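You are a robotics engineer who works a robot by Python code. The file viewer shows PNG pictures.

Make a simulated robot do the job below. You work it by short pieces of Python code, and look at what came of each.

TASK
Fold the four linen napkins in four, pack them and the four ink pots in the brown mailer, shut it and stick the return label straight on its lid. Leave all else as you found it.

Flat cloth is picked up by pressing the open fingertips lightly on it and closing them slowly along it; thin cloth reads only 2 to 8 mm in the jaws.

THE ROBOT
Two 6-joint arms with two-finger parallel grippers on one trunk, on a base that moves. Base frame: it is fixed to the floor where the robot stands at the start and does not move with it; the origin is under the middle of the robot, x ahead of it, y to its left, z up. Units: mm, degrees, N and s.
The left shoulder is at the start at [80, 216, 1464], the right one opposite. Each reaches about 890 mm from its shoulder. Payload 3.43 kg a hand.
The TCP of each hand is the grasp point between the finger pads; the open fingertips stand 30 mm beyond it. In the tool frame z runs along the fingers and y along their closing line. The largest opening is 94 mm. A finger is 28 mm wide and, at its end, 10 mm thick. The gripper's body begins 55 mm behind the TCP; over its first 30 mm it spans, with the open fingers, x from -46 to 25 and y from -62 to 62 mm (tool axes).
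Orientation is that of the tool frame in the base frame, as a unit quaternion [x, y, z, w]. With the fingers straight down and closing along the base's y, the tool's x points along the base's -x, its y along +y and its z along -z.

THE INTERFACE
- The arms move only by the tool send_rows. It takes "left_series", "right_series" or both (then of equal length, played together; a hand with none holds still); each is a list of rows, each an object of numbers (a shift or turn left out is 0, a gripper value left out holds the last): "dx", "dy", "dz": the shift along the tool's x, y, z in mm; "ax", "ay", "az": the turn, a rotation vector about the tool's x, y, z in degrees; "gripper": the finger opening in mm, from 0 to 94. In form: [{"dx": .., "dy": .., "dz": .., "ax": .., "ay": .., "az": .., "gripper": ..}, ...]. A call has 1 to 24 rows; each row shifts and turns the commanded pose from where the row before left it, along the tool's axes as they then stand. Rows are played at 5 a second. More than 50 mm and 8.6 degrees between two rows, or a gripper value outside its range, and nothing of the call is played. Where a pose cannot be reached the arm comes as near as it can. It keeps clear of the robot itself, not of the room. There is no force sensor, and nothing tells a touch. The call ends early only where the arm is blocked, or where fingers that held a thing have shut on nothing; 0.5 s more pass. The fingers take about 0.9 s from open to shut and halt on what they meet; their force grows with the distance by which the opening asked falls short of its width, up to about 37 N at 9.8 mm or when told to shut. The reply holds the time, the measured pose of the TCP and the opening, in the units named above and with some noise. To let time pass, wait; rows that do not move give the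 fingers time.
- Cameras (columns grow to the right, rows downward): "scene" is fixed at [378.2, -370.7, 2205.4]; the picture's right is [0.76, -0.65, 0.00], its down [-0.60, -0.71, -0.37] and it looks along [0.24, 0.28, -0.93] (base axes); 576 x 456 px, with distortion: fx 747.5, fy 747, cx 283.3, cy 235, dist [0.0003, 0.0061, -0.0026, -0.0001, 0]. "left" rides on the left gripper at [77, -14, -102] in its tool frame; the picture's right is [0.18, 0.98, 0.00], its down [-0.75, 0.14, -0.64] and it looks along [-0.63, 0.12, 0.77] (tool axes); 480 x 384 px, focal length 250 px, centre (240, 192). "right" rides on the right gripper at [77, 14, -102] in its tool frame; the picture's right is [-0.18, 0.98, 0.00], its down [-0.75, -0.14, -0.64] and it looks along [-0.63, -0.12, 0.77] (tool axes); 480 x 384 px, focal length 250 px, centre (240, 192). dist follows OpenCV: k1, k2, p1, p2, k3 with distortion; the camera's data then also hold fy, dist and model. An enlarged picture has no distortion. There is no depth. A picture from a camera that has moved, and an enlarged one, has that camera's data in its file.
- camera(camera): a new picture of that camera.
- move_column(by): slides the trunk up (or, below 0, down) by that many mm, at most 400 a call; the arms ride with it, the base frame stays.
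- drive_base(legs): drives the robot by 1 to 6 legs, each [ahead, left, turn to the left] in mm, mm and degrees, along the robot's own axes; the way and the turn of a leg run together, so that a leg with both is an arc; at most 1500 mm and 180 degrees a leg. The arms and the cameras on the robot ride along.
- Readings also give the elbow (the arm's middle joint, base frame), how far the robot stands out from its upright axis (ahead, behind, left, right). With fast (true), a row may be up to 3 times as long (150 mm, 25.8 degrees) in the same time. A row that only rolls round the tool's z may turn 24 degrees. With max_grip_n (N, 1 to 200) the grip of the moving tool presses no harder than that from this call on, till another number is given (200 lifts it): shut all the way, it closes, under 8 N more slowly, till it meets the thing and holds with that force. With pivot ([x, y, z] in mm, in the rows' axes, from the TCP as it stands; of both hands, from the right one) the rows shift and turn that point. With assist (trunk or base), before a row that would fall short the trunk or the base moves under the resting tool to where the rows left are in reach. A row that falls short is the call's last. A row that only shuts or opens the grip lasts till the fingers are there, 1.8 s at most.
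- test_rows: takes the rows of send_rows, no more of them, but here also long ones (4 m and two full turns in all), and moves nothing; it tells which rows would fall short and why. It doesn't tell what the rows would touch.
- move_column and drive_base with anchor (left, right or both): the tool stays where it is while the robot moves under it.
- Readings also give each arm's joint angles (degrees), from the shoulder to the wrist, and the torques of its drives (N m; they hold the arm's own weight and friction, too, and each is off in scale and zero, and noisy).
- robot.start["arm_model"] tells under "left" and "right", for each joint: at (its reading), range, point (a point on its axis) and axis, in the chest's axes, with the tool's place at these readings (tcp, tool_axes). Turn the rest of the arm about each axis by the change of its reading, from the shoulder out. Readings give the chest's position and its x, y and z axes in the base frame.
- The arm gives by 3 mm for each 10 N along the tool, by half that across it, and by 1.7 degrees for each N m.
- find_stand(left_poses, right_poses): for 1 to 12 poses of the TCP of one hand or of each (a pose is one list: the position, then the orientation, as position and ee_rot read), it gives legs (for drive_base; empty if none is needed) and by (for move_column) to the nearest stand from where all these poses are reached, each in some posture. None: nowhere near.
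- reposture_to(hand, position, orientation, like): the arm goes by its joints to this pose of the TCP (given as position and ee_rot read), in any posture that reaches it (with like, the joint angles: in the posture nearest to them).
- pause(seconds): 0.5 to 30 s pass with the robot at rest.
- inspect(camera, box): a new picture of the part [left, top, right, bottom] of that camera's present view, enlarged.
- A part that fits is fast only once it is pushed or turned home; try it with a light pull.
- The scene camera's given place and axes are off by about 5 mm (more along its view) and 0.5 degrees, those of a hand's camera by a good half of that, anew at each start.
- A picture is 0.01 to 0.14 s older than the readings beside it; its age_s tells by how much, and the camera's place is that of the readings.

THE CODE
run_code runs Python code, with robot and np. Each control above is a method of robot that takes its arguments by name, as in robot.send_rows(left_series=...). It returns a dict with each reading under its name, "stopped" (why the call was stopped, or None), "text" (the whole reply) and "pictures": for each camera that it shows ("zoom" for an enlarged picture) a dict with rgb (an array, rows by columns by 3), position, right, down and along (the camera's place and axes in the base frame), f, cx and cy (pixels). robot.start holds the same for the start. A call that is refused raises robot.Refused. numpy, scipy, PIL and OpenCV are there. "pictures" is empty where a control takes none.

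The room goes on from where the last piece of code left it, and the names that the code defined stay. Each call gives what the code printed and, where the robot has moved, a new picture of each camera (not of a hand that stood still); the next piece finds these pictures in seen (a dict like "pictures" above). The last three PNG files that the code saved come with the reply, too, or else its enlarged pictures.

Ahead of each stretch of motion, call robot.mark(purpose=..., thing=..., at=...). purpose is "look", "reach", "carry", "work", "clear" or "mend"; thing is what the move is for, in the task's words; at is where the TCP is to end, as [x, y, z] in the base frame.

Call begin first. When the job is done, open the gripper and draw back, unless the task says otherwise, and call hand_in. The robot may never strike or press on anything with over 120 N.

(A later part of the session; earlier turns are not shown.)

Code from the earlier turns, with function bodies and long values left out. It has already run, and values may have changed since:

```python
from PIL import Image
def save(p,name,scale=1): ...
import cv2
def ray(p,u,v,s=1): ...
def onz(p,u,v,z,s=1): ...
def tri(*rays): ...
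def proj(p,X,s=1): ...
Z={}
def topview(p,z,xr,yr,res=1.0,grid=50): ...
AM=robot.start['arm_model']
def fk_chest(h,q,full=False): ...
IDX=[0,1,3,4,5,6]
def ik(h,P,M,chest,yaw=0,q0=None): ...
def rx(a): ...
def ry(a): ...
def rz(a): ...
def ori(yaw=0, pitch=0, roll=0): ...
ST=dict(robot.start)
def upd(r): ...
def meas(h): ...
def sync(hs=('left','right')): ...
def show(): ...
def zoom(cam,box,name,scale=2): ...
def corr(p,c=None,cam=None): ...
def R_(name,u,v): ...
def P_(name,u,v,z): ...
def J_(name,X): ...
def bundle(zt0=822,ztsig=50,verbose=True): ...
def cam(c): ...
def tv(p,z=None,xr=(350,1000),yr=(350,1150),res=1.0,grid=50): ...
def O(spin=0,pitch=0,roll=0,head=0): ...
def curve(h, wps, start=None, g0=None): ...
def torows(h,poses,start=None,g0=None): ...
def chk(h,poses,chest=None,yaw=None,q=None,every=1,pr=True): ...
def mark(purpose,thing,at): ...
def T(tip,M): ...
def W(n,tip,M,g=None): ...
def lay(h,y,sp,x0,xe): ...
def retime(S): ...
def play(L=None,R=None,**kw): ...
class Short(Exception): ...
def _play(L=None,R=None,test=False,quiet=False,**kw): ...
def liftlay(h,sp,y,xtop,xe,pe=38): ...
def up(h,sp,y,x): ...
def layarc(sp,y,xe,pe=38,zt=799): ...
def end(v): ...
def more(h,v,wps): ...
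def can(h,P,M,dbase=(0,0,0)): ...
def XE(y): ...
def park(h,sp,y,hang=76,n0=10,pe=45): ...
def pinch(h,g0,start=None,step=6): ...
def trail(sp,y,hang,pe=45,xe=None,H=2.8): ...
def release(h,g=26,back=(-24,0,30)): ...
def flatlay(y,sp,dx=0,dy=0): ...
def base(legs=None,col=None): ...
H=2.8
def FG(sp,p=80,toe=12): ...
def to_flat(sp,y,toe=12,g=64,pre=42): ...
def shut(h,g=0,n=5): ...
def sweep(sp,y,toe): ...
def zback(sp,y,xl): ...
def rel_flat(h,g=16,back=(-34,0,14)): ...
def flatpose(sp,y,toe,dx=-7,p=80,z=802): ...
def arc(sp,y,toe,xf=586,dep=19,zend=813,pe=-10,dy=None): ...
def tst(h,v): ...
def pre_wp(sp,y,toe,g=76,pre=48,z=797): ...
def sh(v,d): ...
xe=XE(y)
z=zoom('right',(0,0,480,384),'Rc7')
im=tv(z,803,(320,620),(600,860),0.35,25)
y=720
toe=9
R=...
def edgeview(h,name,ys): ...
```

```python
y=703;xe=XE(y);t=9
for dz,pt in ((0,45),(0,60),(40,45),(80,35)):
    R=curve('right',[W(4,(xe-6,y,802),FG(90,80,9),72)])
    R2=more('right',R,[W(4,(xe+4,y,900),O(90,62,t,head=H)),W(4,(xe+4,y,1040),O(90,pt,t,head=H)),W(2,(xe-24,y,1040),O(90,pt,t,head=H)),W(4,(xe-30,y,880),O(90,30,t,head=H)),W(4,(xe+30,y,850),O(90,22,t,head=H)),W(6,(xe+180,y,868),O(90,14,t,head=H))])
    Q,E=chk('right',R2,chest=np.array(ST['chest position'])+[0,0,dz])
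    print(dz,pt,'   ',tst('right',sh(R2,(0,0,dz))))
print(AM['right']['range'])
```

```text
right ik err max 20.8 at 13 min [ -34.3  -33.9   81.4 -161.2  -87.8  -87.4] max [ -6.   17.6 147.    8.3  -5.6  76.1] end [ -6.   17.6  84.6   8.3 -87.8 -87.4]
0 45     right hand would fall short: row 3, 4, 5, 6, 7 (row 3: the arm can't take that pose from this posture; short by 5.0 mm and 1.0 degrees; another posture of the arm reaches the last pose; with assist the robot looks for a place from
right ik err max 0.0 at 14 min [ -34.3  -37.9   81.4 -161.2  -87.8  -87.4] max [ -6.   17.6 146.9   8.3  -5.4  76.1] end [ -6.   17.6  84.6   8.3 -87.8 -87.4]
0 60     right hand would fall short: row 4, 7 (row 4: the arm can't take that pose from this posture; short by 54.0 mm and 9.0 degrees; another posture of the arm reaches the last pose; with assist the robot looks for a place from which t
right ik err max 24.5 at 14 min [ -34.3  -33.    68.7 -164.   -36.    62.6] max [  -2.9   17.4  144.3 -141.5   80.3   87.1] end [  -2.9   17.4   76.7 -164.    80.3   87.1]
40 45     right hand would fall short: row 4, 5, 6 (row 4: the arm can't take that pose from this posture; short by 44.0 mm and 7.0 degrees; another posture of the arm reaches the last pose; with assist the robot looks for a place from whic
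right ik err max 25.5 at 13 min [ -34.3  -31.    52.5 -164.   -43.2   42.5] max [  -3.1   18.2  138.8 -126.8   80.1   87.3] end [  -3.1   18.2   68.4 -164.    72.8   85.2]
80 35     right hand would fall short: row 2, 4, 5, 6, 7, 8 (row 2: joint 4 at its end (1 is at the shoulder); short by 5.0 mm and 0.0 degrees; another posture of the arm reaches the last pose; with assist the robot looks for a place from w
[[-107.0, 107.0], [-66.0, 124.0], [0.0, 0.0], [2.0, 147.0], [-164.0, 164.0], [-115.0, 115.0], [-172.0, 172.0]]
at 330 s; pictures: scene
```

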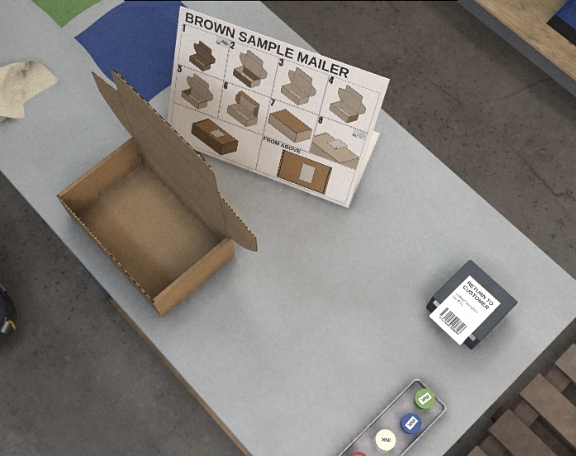

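```python
y=703;xe=XE(y);t=0
for dz,pt,zt in ((0,50,1020),(0,42,1000),(45,40,1030),(80,32,1035)):
    R=curve('right',[W(4,(xe-6,y,802),FG(90,80,t),72)])
    R2=more('right',R,[W(5,(xe+6,y,880),O(90,56,t,head=H)),W(5,(xe+6,y,zt),O(90,pt,t,head=H)),W(2,(xe-20,y,zt),O(90,pt-2,t,head=H)),W(4,(xe-30,y,880),O(90,28,t,head=H)),W(2,(xe+30,y,850),O(90,22,t,head=H)),W(2,(xe+180,y,868),O(90,14,t,head=H))])
    Q,E=chk('right',R2,chest=np.array(ST['chest position'])+[0,0,dz])
    print(dz,pt,'   ',tst('right',sh(R2,(0,0,dz))), np.abs(np.diff(Q,axis=0)).max(0)[IDX])
```

```text
right ik err max 0.0 at 4 min [ -39.4  -30.4   80.7 -123.3  -88.6  -82.7] max [-10.6  18.1 146.3  -1.8 -27.6  47. ] end [-10.6  18.1  84.4  -1.8 -88.6 -82.7]
0 50     every row is in reach [ 3.4 16.6 18.3 22.   8.2 23.1]
right ik err max 0.0 at 14 min [ -39.4  -30.5   80.7 -123.3  -88.6  -82.7] max [-10.6  18.1 144.2  -1.8 -27.8  47. ] end [-10.6  18.1  84.4  -1.8 -88.6 -82.7]
0 42     every row is in reach [ 3.4 16.6 18.3 21.8 10.  22.9]
right ik err max 0.0 at 14 min [ -39.4  -28.8   66.1 -131.9  -83.3  -82.5] max [-10.6  17.8 142.1  -1.8 -25.8  57.9] end [-10.6  17.8  76.7  -1.8 -80.7 -82.5]
45 40     every row is in reach [ 3.4 16.8 18.4 24.  11.7 25.1]
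right ik err max 0.0 at 12 min [ -39.4  -27.2   51.4 -137.9  -89.4  -82.2] max [-10.6  18.4 137.3  -1.9 -24.4  66. ] end [-10.6  18.4  69.6  -1.9 -74.1 -82.2]
80 32     every row is in reach [ 3.4 17.  18.9 25.7 14.2 27. ]
at 330 s; pictures: scene
```

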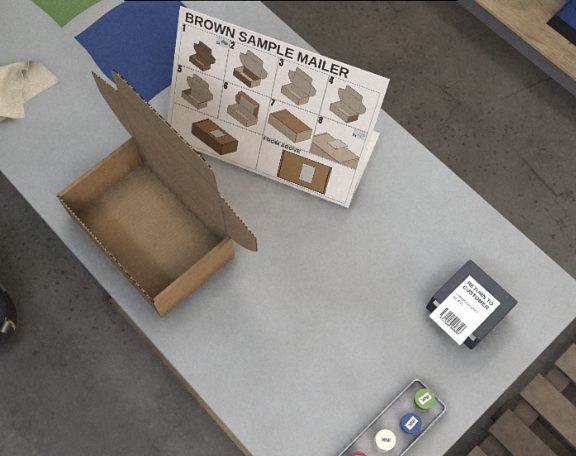

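```python
y=704;xe=XE(y)
R=curve('right',[W(2,(xe-32,y+4,799),FG(90,79,3),70),W(3,(xe-6,y,801),FG(90,80,0),66)])
mark('mend','cream napkin',R[-1][0])
P,M=end(R)
R+=[(P+[0,0,0.3*((i+1)%2)],M,g) for i,g in enumerate([50,34,18,0,0,0,0])]
play(None,R)
z=zoom('right',(110,0,370,220),'Rc9')
```

```text
left [449.9 999.  934.7] err [-0.1 -1.  -0.3] rot [-0.4 -0.1 -0. ] gap 80.4 q [  -8.     5.1    0.   109.4   -2.4 -104.7   10.2] tq [-0.78, 11.13, -0.36, 5.77, 0.04, 0.22, 0.03]
right [342.7 701.7 807. ] err [-0.1 -0.9  0.5] rot [-0.1  0.1 -0.2] gap 2.0 q [ -37.5  -24.9    0.    80.8 -119.   -39.7   42.5] tq [-0.23, -0.75, -0.76, 5.08, -0.51, -0.58, -0.12]
t 333.8 base [-35.4, 833.8, -0.3] chest [-35.9, 833.2, 1396.0] stopped None
at 334 s; pictures: scene, right, Rc9.png
```

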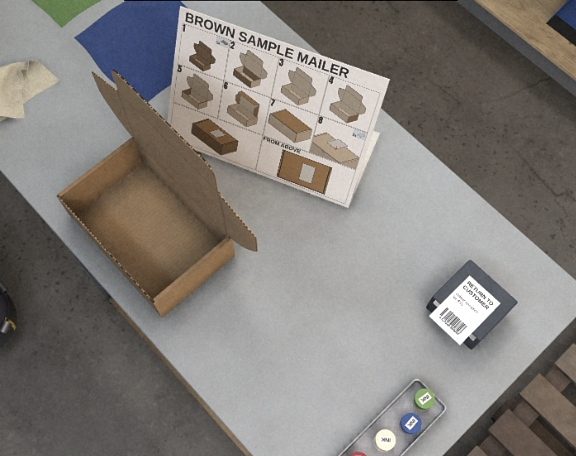

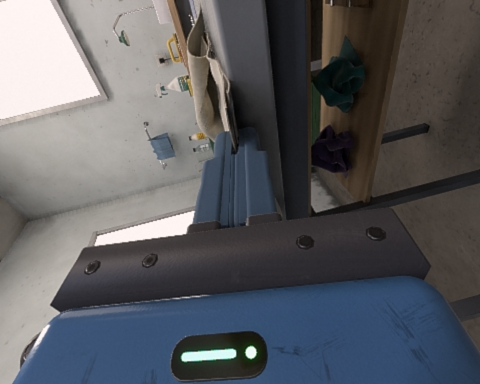

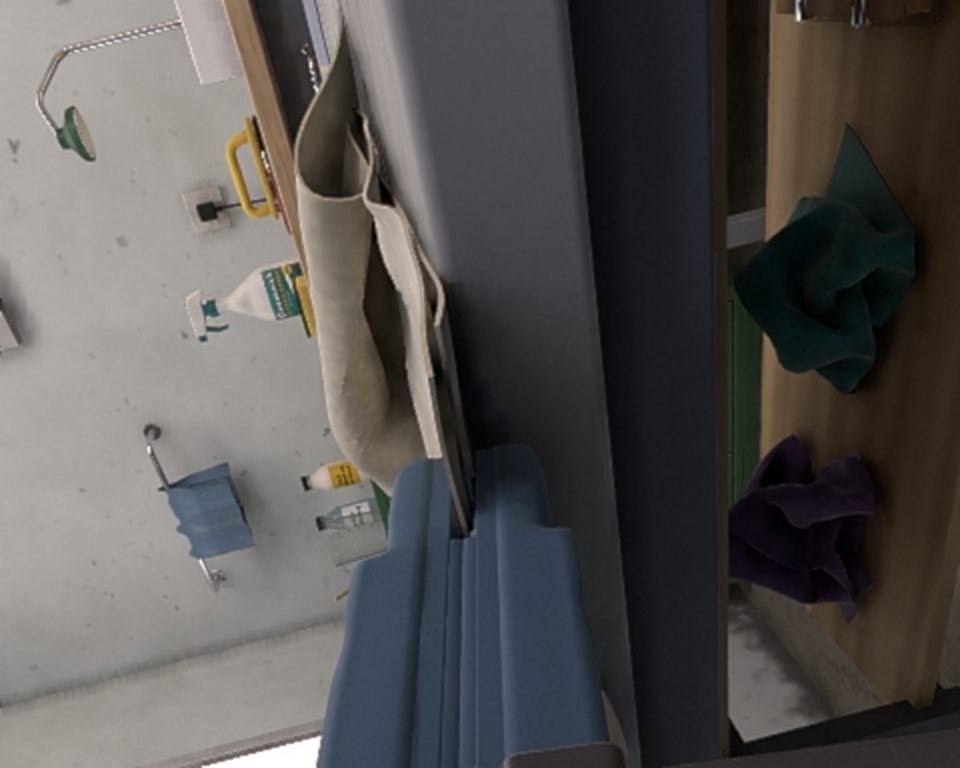

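```python
y=704;xe=XE(y);t=0
R=curve('right',[W(5,(xe+8,y,880),O(90,56,t,head=H)),W(6,(xe+8,y,1005),O(90,43,t,head=H)),W(3,(xe-32,y,1000),O(90,38,t,head=H)),W(7,(xe-40,y,880),O(90,28,t,head=H))])
mark('mend','cream napkin',R[-1][0])
chk('right',R)
play(None,R)
z=zoom('right',(0,0,480,384),'Rc10')
```

```text
right ik err max 0.0 at 3 min [ -35.5  -30.1   89.3 -106.7  -87.5  -72.4] max [-23.6 -20.3 145.4  -9.9 -27.9  28.8] end [-24.  -24.3 127.5  -9.9 -77.  -69.1]
left [450.  999.  934.7] err [ 0.  -1.  -0.3] rot [-0.4 -0.1 -0. ] gap 80.4 q [  -8.     5.1    0.   109.4   -2.4 -104.7   10.2] tq [-0.76, 11.26, -0.19, 5.84, 0.09, 0.14, -0.01]
right [324.1 702.4 906.2] err [-0.1 -0.9 -0.3] rot [-0.1  0.1  0.1] gap 2.0 q [-23.8 -24.4   0.  127.7  -9.9 -77.2 -69.2] tq [-0.16, 1.19, -0.68, 6.86, -0.23, 0.53, -0.08]
t 338.6 base [-35.4, 833.8, -0.3] chest [-35.8, 833.3, 1396.0] stopped None
at 339 s; pictures: scene, right, Rc10.png
```

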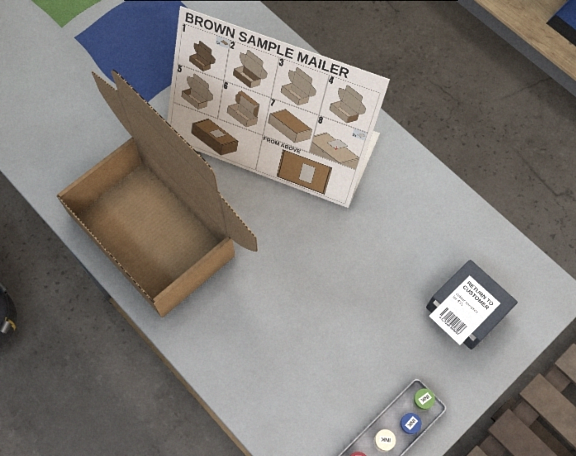

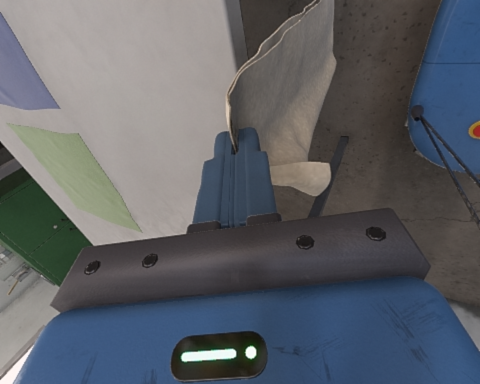

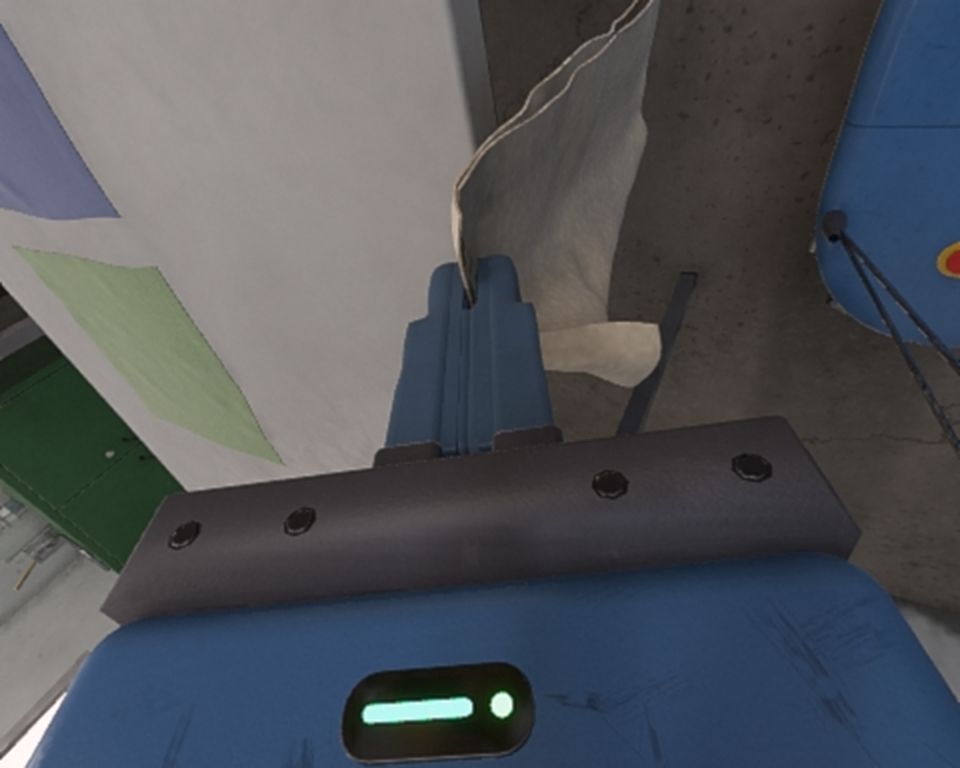

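```python
y=704;xe=XE(y)
R=curve('right',[W(4,(xe+30,y+2,852),O(90,20,0,head=H)),W(9,(xe+176,y+9,868),O(90,14,0,head=H))])
mark('mend','cream napkin',R[-1][0])
play(None,R)
z=zoom('right',(0,0,480,384),'Rc11')
im=tv(z,803,(320,620),(600,860),0.35,25);Image.fromarray(im).save('t.png')
z=zoom('scene',(0,40,110,150),'Sc11')
```

```text
left [449.9 999.  934.7] err [-0.1 -1.  -0.3] rot [-0.4 -0.1 -0. ] gap 80.4 q [  -8.     5.1    0.   109.4   -2.4 -104.7   10.2] tq [-0.53, 11.89, -0.16, 5.57, 0.02, 0.09, 0.02]
right [546.6 711.8 896.5] err [-0.5 -0.8 -0.6] rot [-0.   0.2 -0.2] gap 2.0 q [-11.7  17.7   0.   85.   -2.3 -89.  -81.7] tq [-0.15, 12.92, -0.8, 6.68, -0.06, 0.42, -0.07]
t 343.9 base [-35.3, 833.9, -0.3] chest [-36.0, 833.2, 1396.0] stopped None
at 344 s; pictures: scene, right, Rc11.png, t.png, Sc11.png
```

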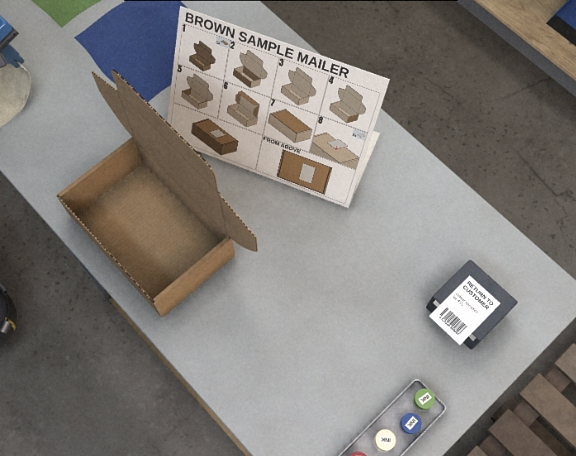

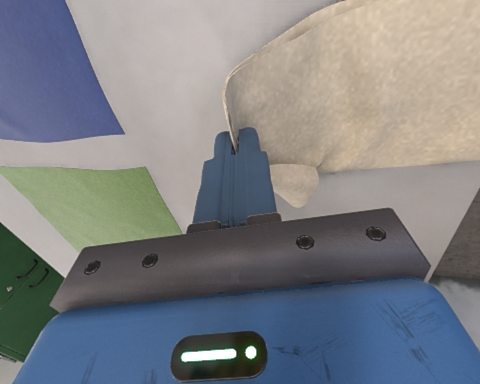

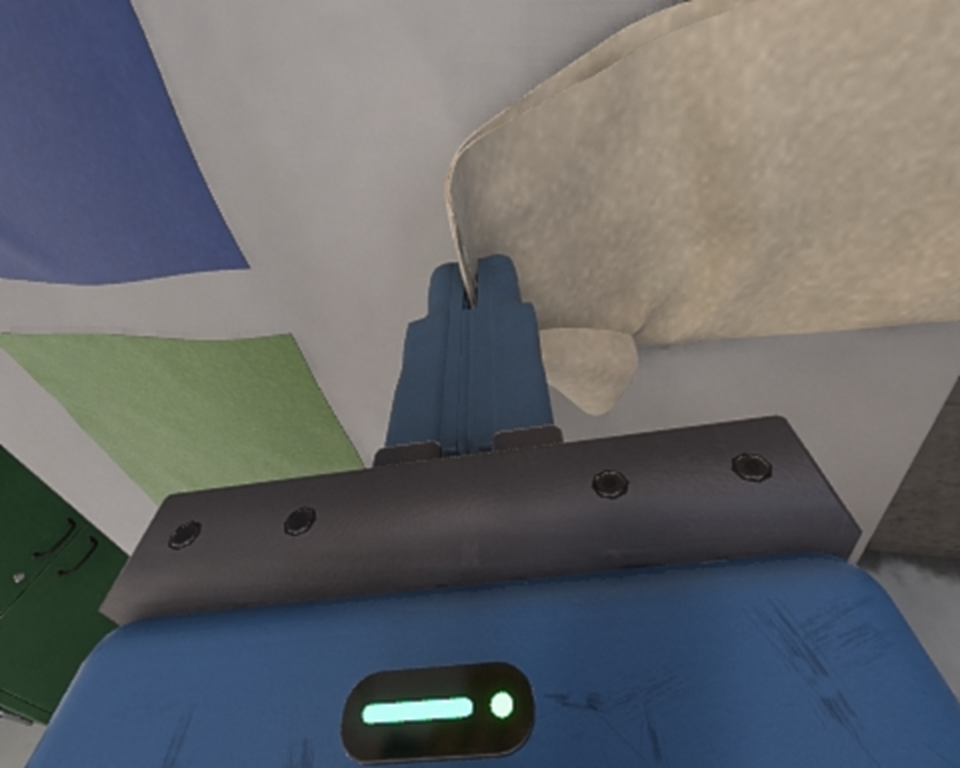

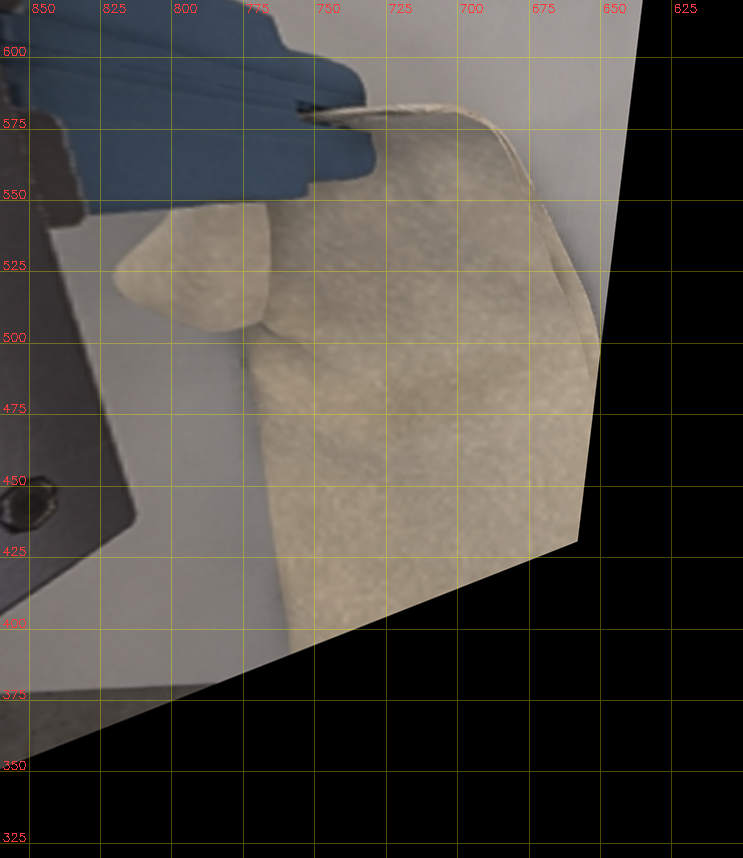

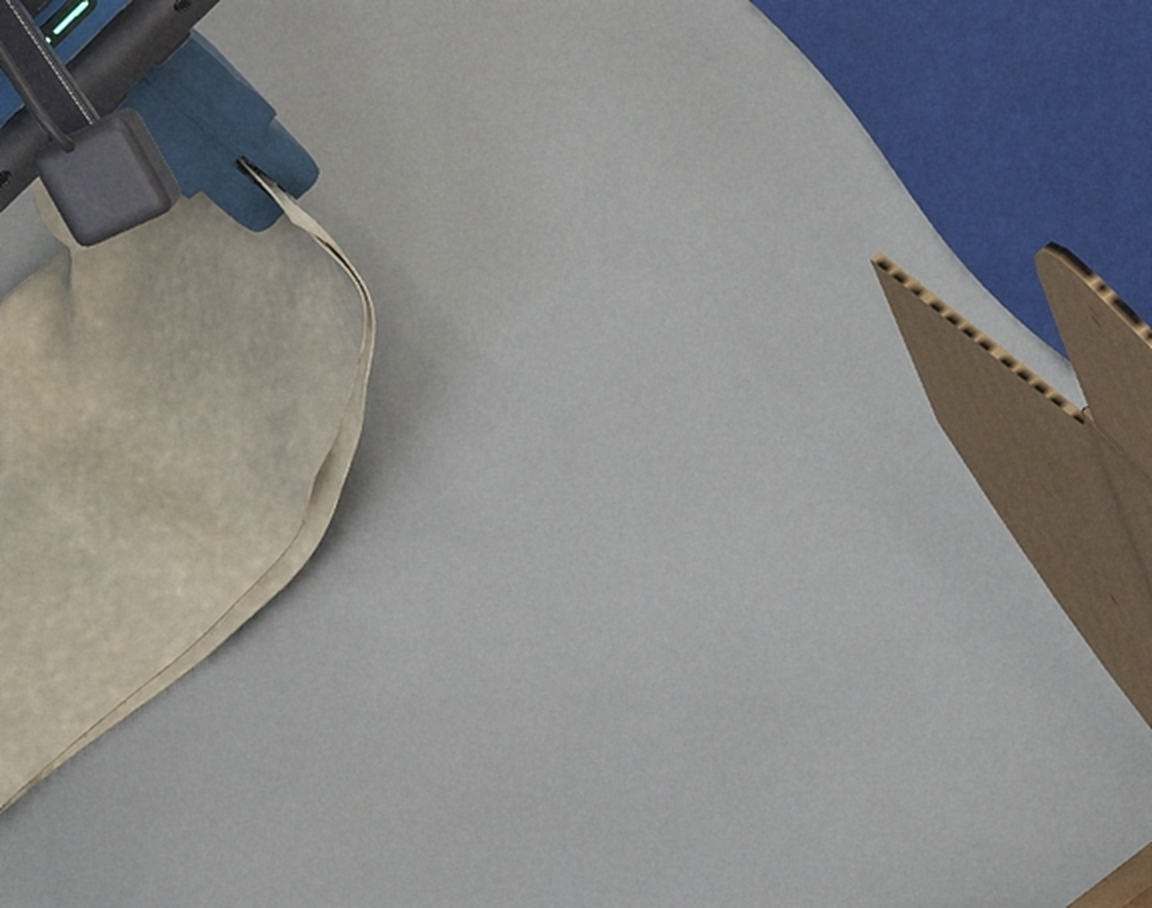

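```python
R=curve('right',[W(4,(500,700,896),O(90,22,0,head=5)),W(4,(450,688,893),O(90,34,0,head=7))])
mark('work','cream napkin',R[-1][0])
play(None,R)
z=zoom('right',(0,0,480,384),'Rc12')
im=tv(z,803,(300,560),(590,830),0.3,25);Image.fromarray(im).save('t.png')
z=zoom('scene',(0,60,90,160),'Sc12')
```

```text
left [449.7 999.  934.9] err [-0.3 -1.  -0.1] rot [-0.4 -0.1 -0. ] gap 80.4 q [  -8.     5.1    0.   109.4   -2.4 -104.7   10.2] tq [-0.9, 11.24, -0.25, 5.88, 0.06, 0.18, -0.01]
right [432.8 685.5 918.5] err [-0.5 -0.5  0.6] rot [-0.2  0.2  0.1] gap 2.0 q [-11.4 -11.    0.  117.7  -2.7 -73.  -85.6] tq [0.16, 5.05, -0.69, 7.05, -0.15, 0.91, -0.09]
t 346.1 base [-35.4, 833.8, -0.3] chest [-36.3, 833.1, 1396.0] stopped None
at 346 s; pictures: scene, right, Rc12.png, t.png, Sc12.png
```

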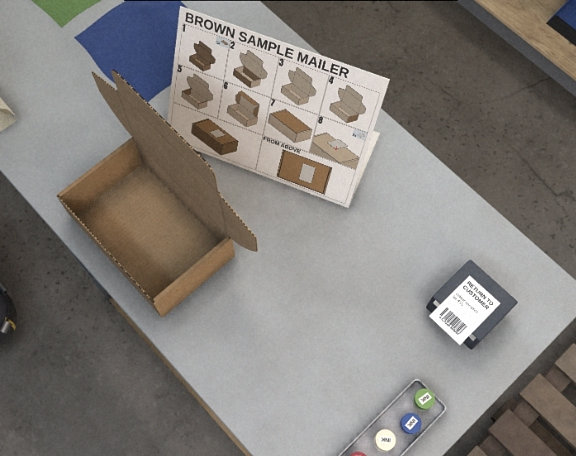

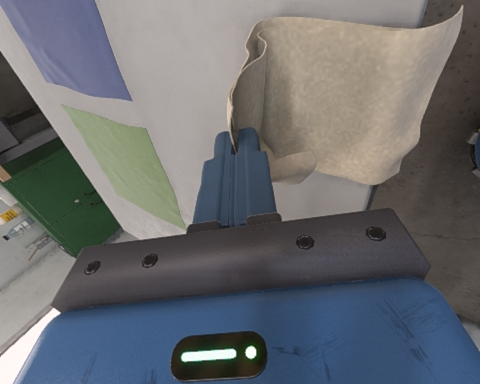

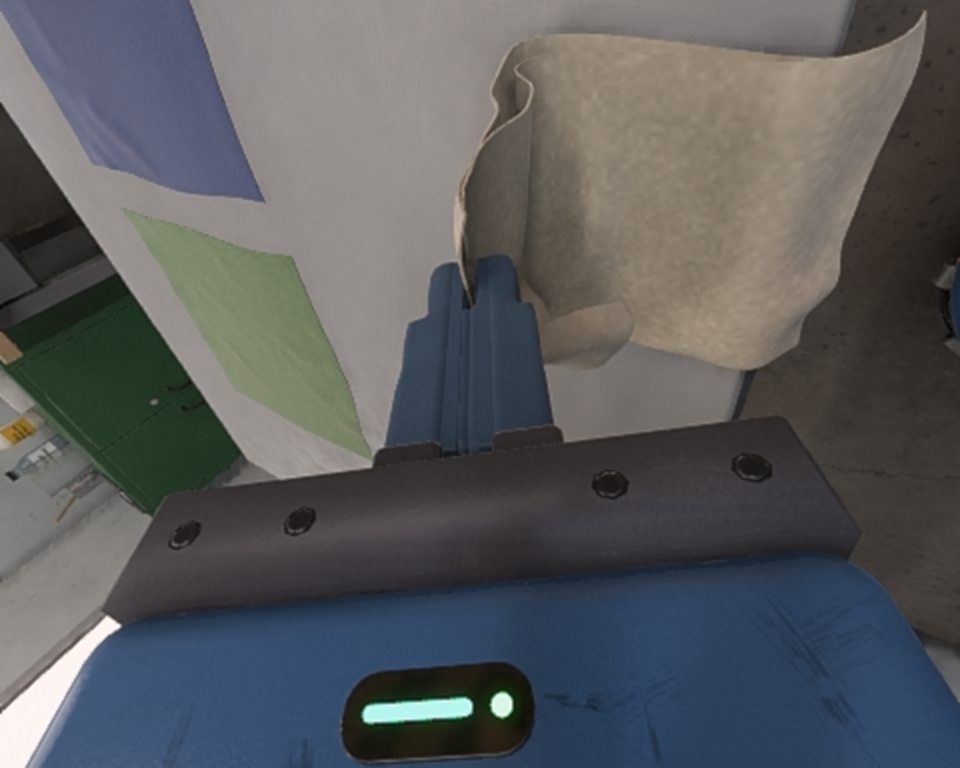

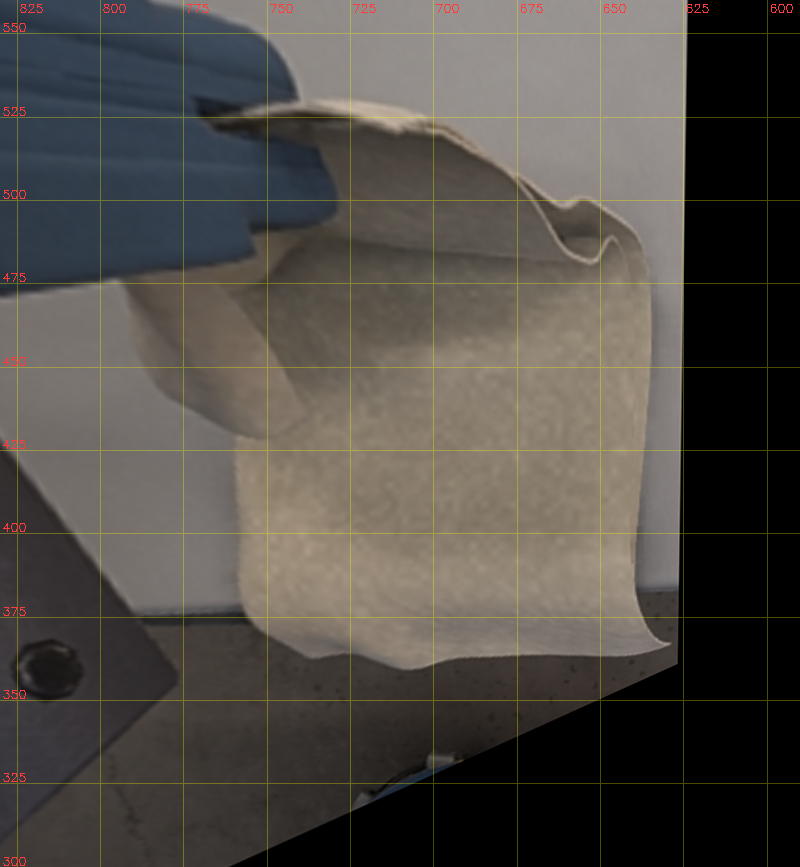

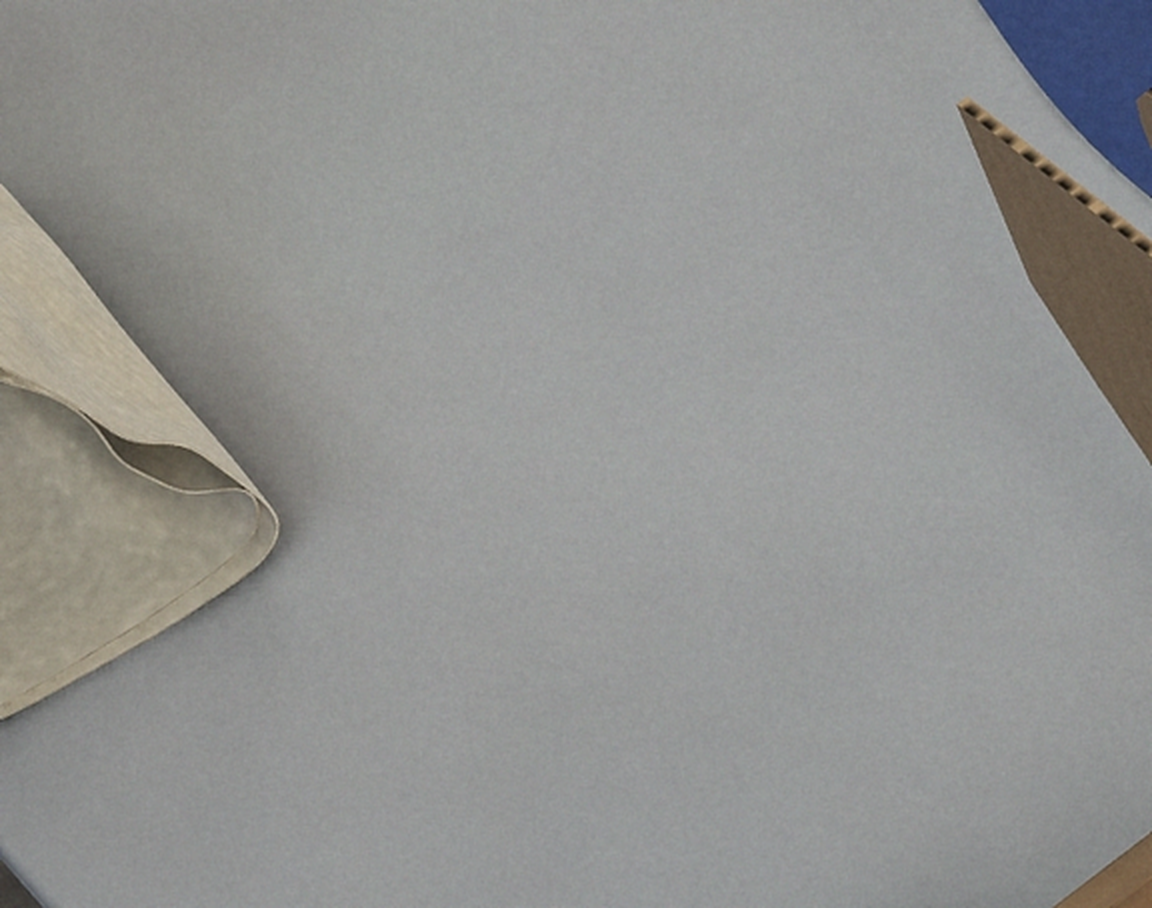

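```python
R=curve('right',[W(3,(411,683,867),O(90,46,0,head=4)),W(3,(383,680,833),O(90,57,0,head=2)),W(3,(371,679,810),O(90,62,0,head=1))])
mark('work','cream napkin',R[-1][0])
play(None,R)
z=zoom('right',(60,0,420,288),'Rc13')
```

```text
left [450.  999.  934.7] err [ 0.  -1.  -0.3] rot [-0.4 -0.1 -0. ] gap 80.4 q [  -8.     5.1    0.   109.4   -2.4 -104.7   10.2] tq [-0.82, 11.06, -0.06, 5.28, 0.06, 0.1, -0.03]
right [344.  677.7 824.3] err [-0.5 -0.8  0.2] rot [-0.2 -0.   0.2] gap 2.0 q [-25.6 -30.6   0.  100.5 -65.3 -23.7 -14.3] tq [-0.2, -0.82, -0.69, 6.47, -0.36, 0.33, -0.13]
t 348.5 base [-35.4, 833.8, -0.3] chest [-35.9, 833.2, 1396.0] stopped None
at 349 s; pictures: scene, right, Rc13.png
```

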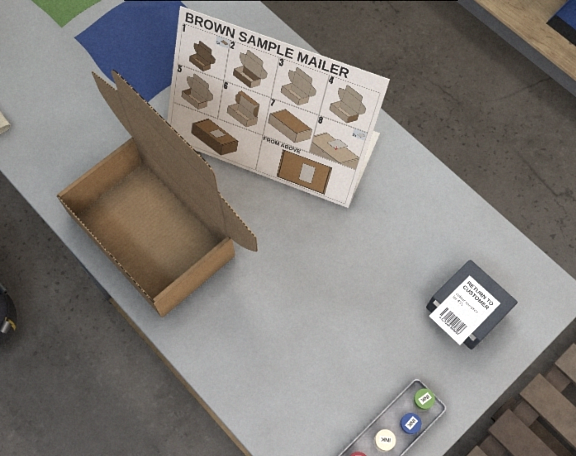

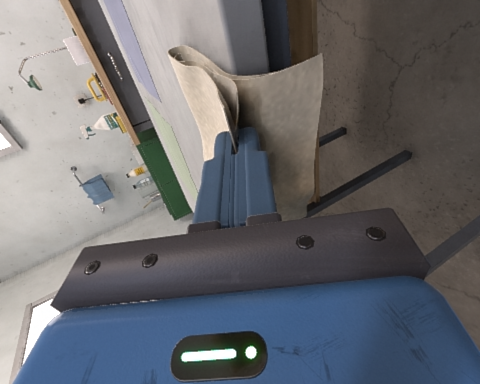

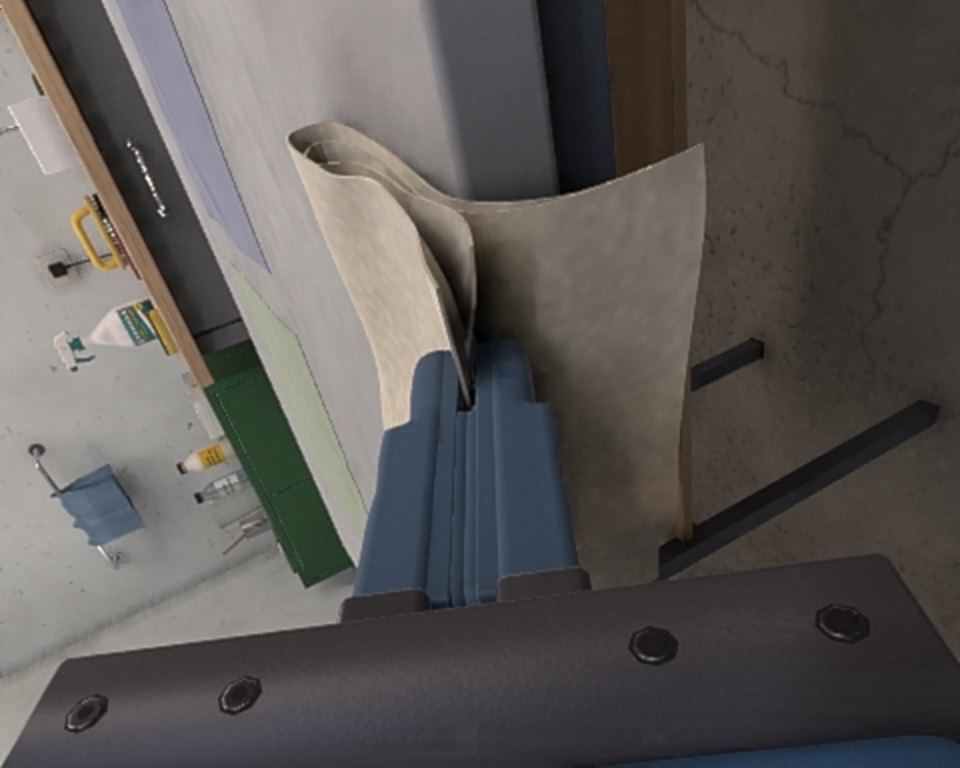

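```python
def ony(name,u,v,y):
    o,d=R_(name,u,v);return o+d*(y-o[1])/d[1]
for n,uv in dict(crease=(305,125),creasetop=(290,137),edge=(470,205),corner=(703,145),topcorner=(438,288),incorner=(470,222)).items():
    print(n,[ony('Rc13',*uv,y) for y in (630,638)])
print(corr(Z['Rc13'])['position'],corr(Z['Rc12'])['position'])
print(tri(R_('Rc13',703,145),R_('Rc12',924,12)))
z=zoom('scene',(0,90,60,150),'Sc13')
im=tv(z,806,(400,520),(590,700),0.2,10);Image.fromarray(im).save('t.png')
```

```text
crease [array([466.8, 630. , 806.1]), array([522.7, 638. , 792.2])]
creasetop [array([455.2, 630. , 814. ]), array([508.1, 638. , 802.1])]
edge [array([349.3, 630. , 813.6]), array([375.3, 638. , 801.6])]
corner [array([338.1, 630. , 776.4]), array([361.1, 638. , 754.9])]
topcorner [array([323.5, 630. , 831.8]), array([342.9, 638. , 824.4])]
incorner [array([341.9, 630. , 817.5]), array([366. , 638. , 806.5])]
[247.5 598.6 860.7] [374.2 600.3 996.9]
(array([365. , 638.1, 751.4]), array([1.1, 1.1]))
at 349 s; pictures: Sc13.png, t.png
```

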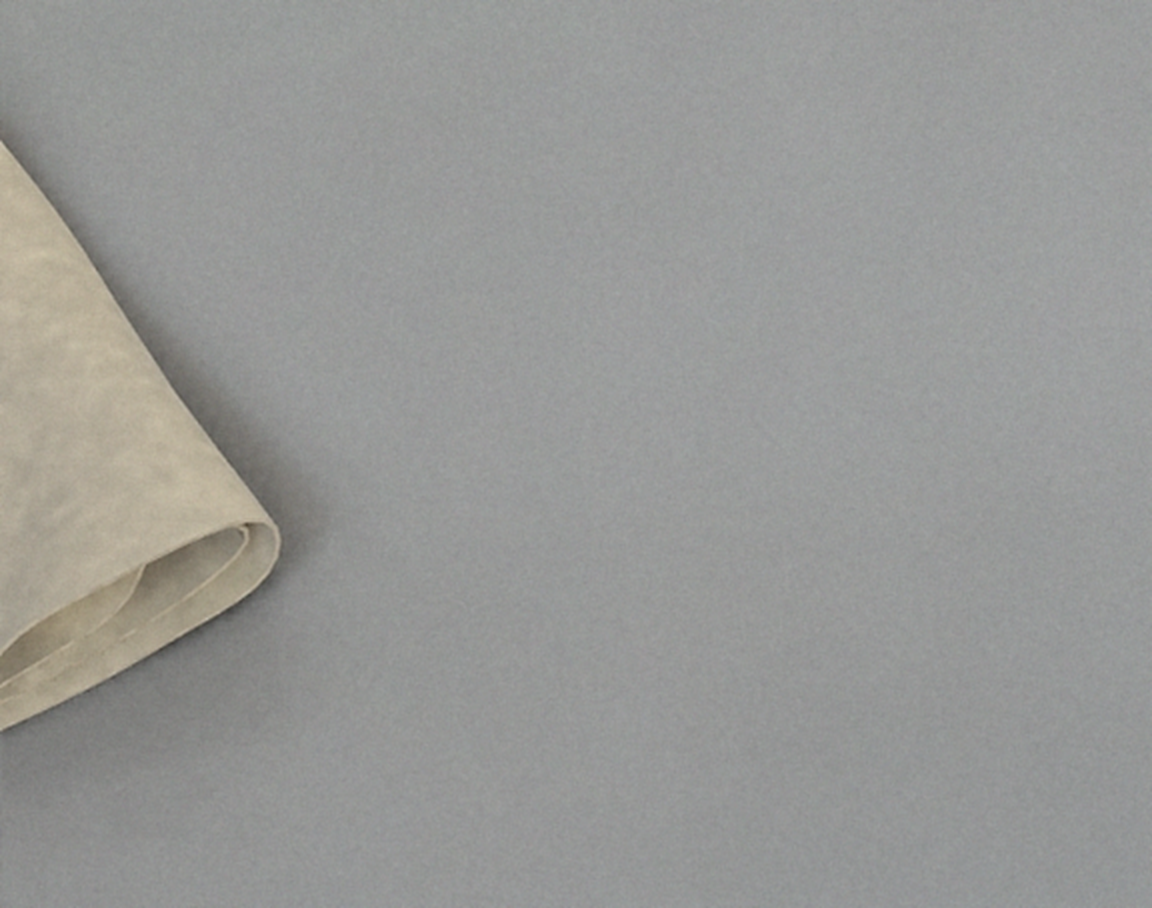

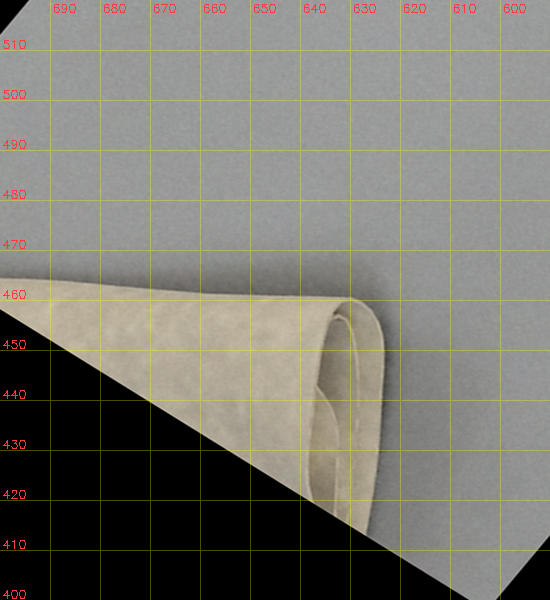

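```python
R=curve('right',[W(3,(392,680,850),O(90,52,0,head=2)),W(3,(450,682,890),O(90,34,0,head=2)),W(3,(520,684,888),O(90,18,0,head=2)),W(5,(586,686,868),O(90,10,0,head=2))])
mark('mend','cream napkin',(505,684,935))
R=more('right',R,[W(1,(586,686,869),O(90,10,0,head=2)),W(4,(556,685,898),O(90,12,0,head=2)),W(5,(495,683,905),O(90,24,0,head=2))])
play(None,R)
z=zoom('right',(0,0,480,384),'Rc14')
im=tv(z,803,(300,560),(590,830),0.3,25);Image.fromarray(im).save('t.png')
z=zoom('scene',(0,60,90,160),'Sc14')
```

```text
left [449.7 999.  934.9] err [-0.3 -1.  -0.1] rot [-0.4 -0.1 -0. ] gap 80.4 q [  -8.     5.1    0.   109.4   -2.4 -104.7   10.2] tq [-1.22, 11.07, -0.49, 5.72, 0.03, 0.15, 0.07]
right [482.  681.4 932.7] err [-0.8 -1.2  0.3] rot [-0.3  0.2 -0. ] gap 2.0 q [-10.    2.6   0.  109.4  -3.4 -88.5 -82.7] tq [0.28, 9.41, -0.69, 6.19, 0.02, 0.67, -0.12]
t 354.3 base [-35.4, 833.8, -0.3] chest [-36.4, 833.2, 1396.0] stopped None
at 354 s; pictures: scene, right, Rc14.png, t.png, Sc14.png
```

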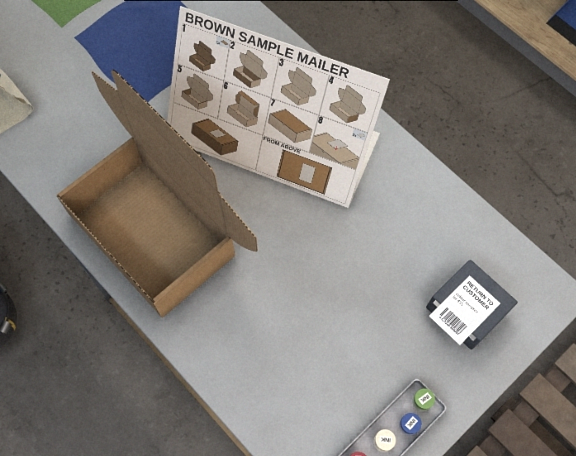

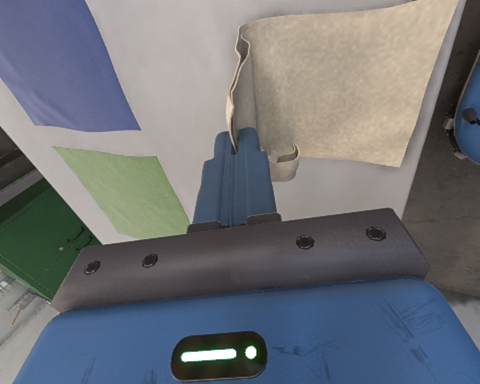

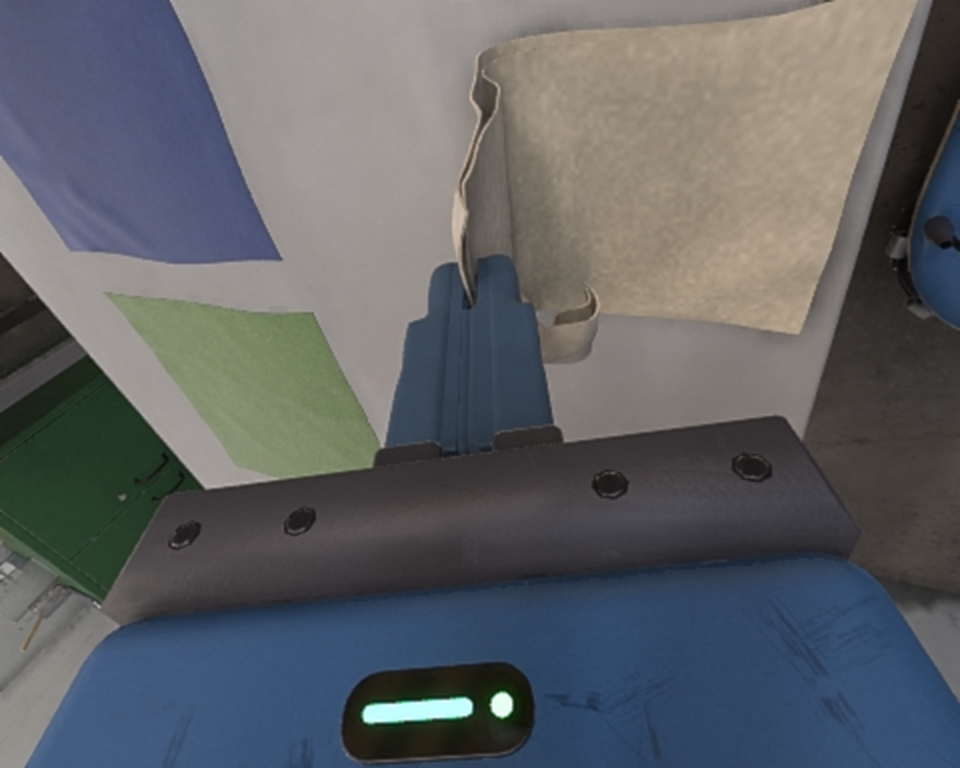

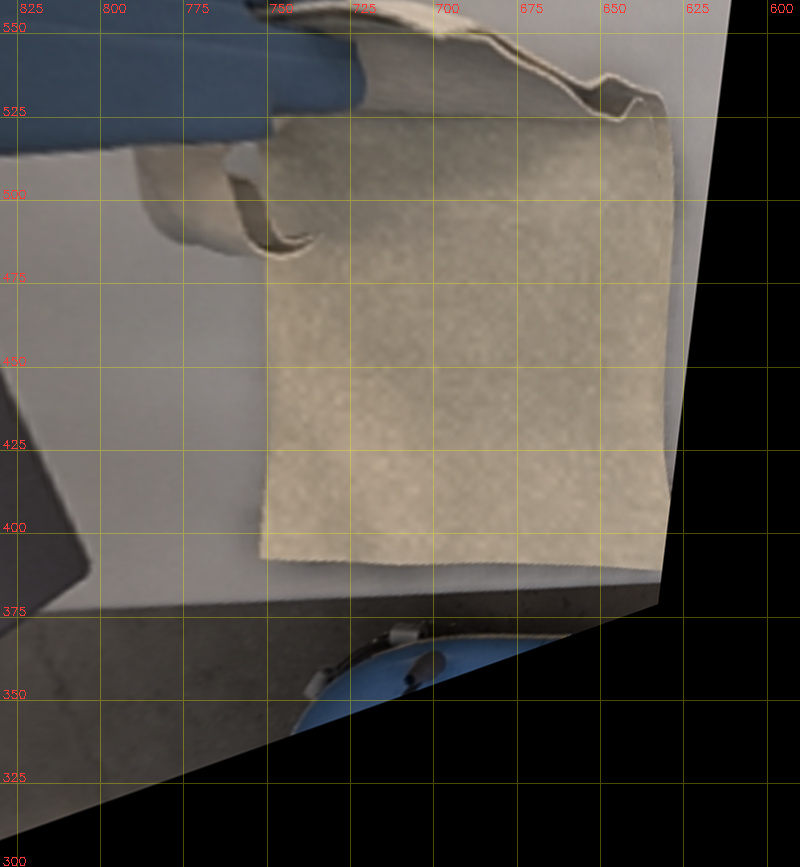

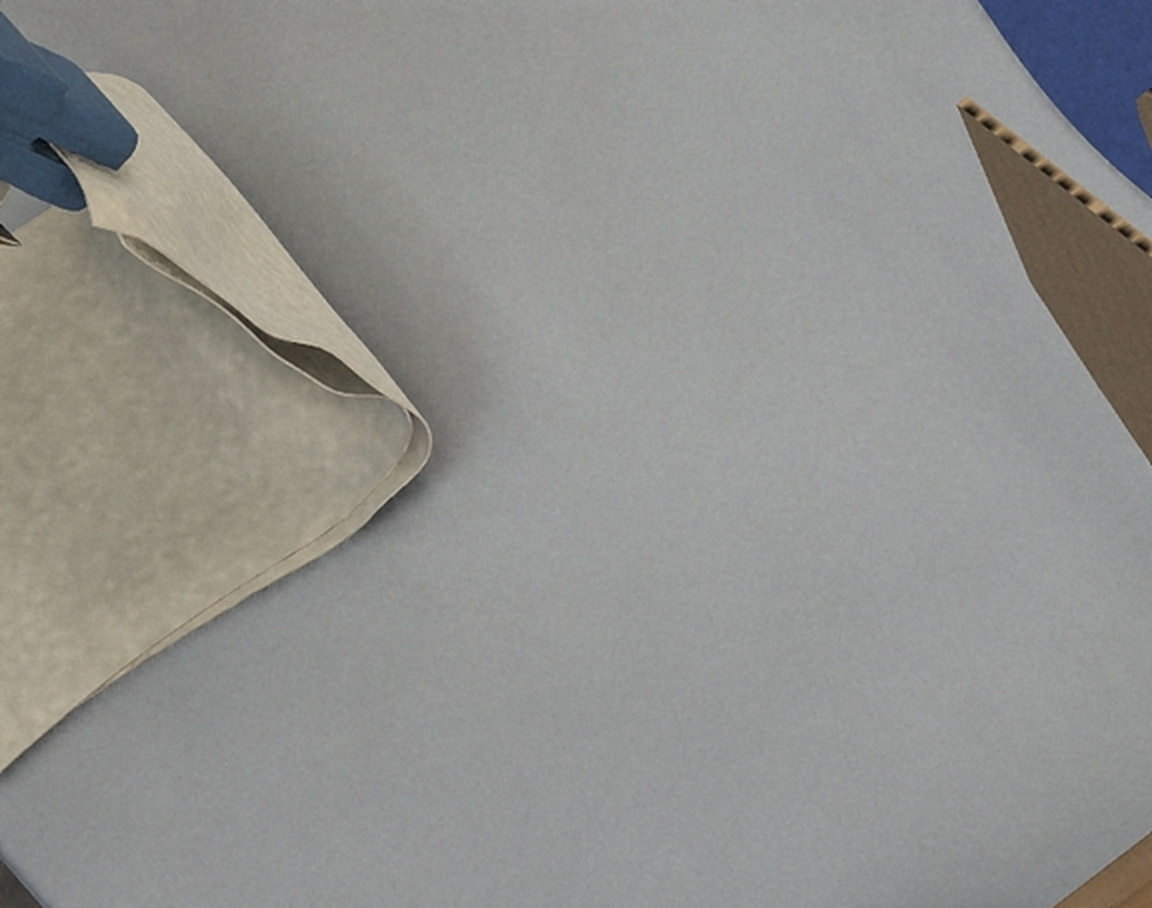

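```python
R=curve('right',[W(3,(450,680,887),O(90,42,0,head=1)),W(4,(413,677,853),O(90,62,0,head=-1))])
mark('work','cream napkin',R[-1][0])
play(None,R)
z=zoom('right',(120,0,400,224),'Rc15')
z=zoom('scene',(0,60,90,160),'Sc15')
```

```text
left [449.8 998.9 934.8] err [-0.2 -1.1 -0.2] rot [-0.4 -0.1 -0. ] gap 80.4 q [  -8.     5.1    0.   109.4   -2.4 -104.7   10.2] tq [-1.11, 10.97, -0.1, 5.61, -0.01, 0.18, -0.01]
right [385.6 676.9 867.5] err [-0.9 -0.6  0.4] rot [-0.4 -0.   0. ] gap 2.0 q [-21.3 -27.2   0.  107.2 -45.4 -27.8 -37.1] tq [-0.39, 0.66, -0.71, 6.56, -0.38, 0.68, -0.12]
t 356.1 base [-35.4, 833.8, -0.3] chest [-36.1, 833.1, 1396.0] stopped None
at 356 s; pictures: scene, right, Rc15.png, Sc15.png
```

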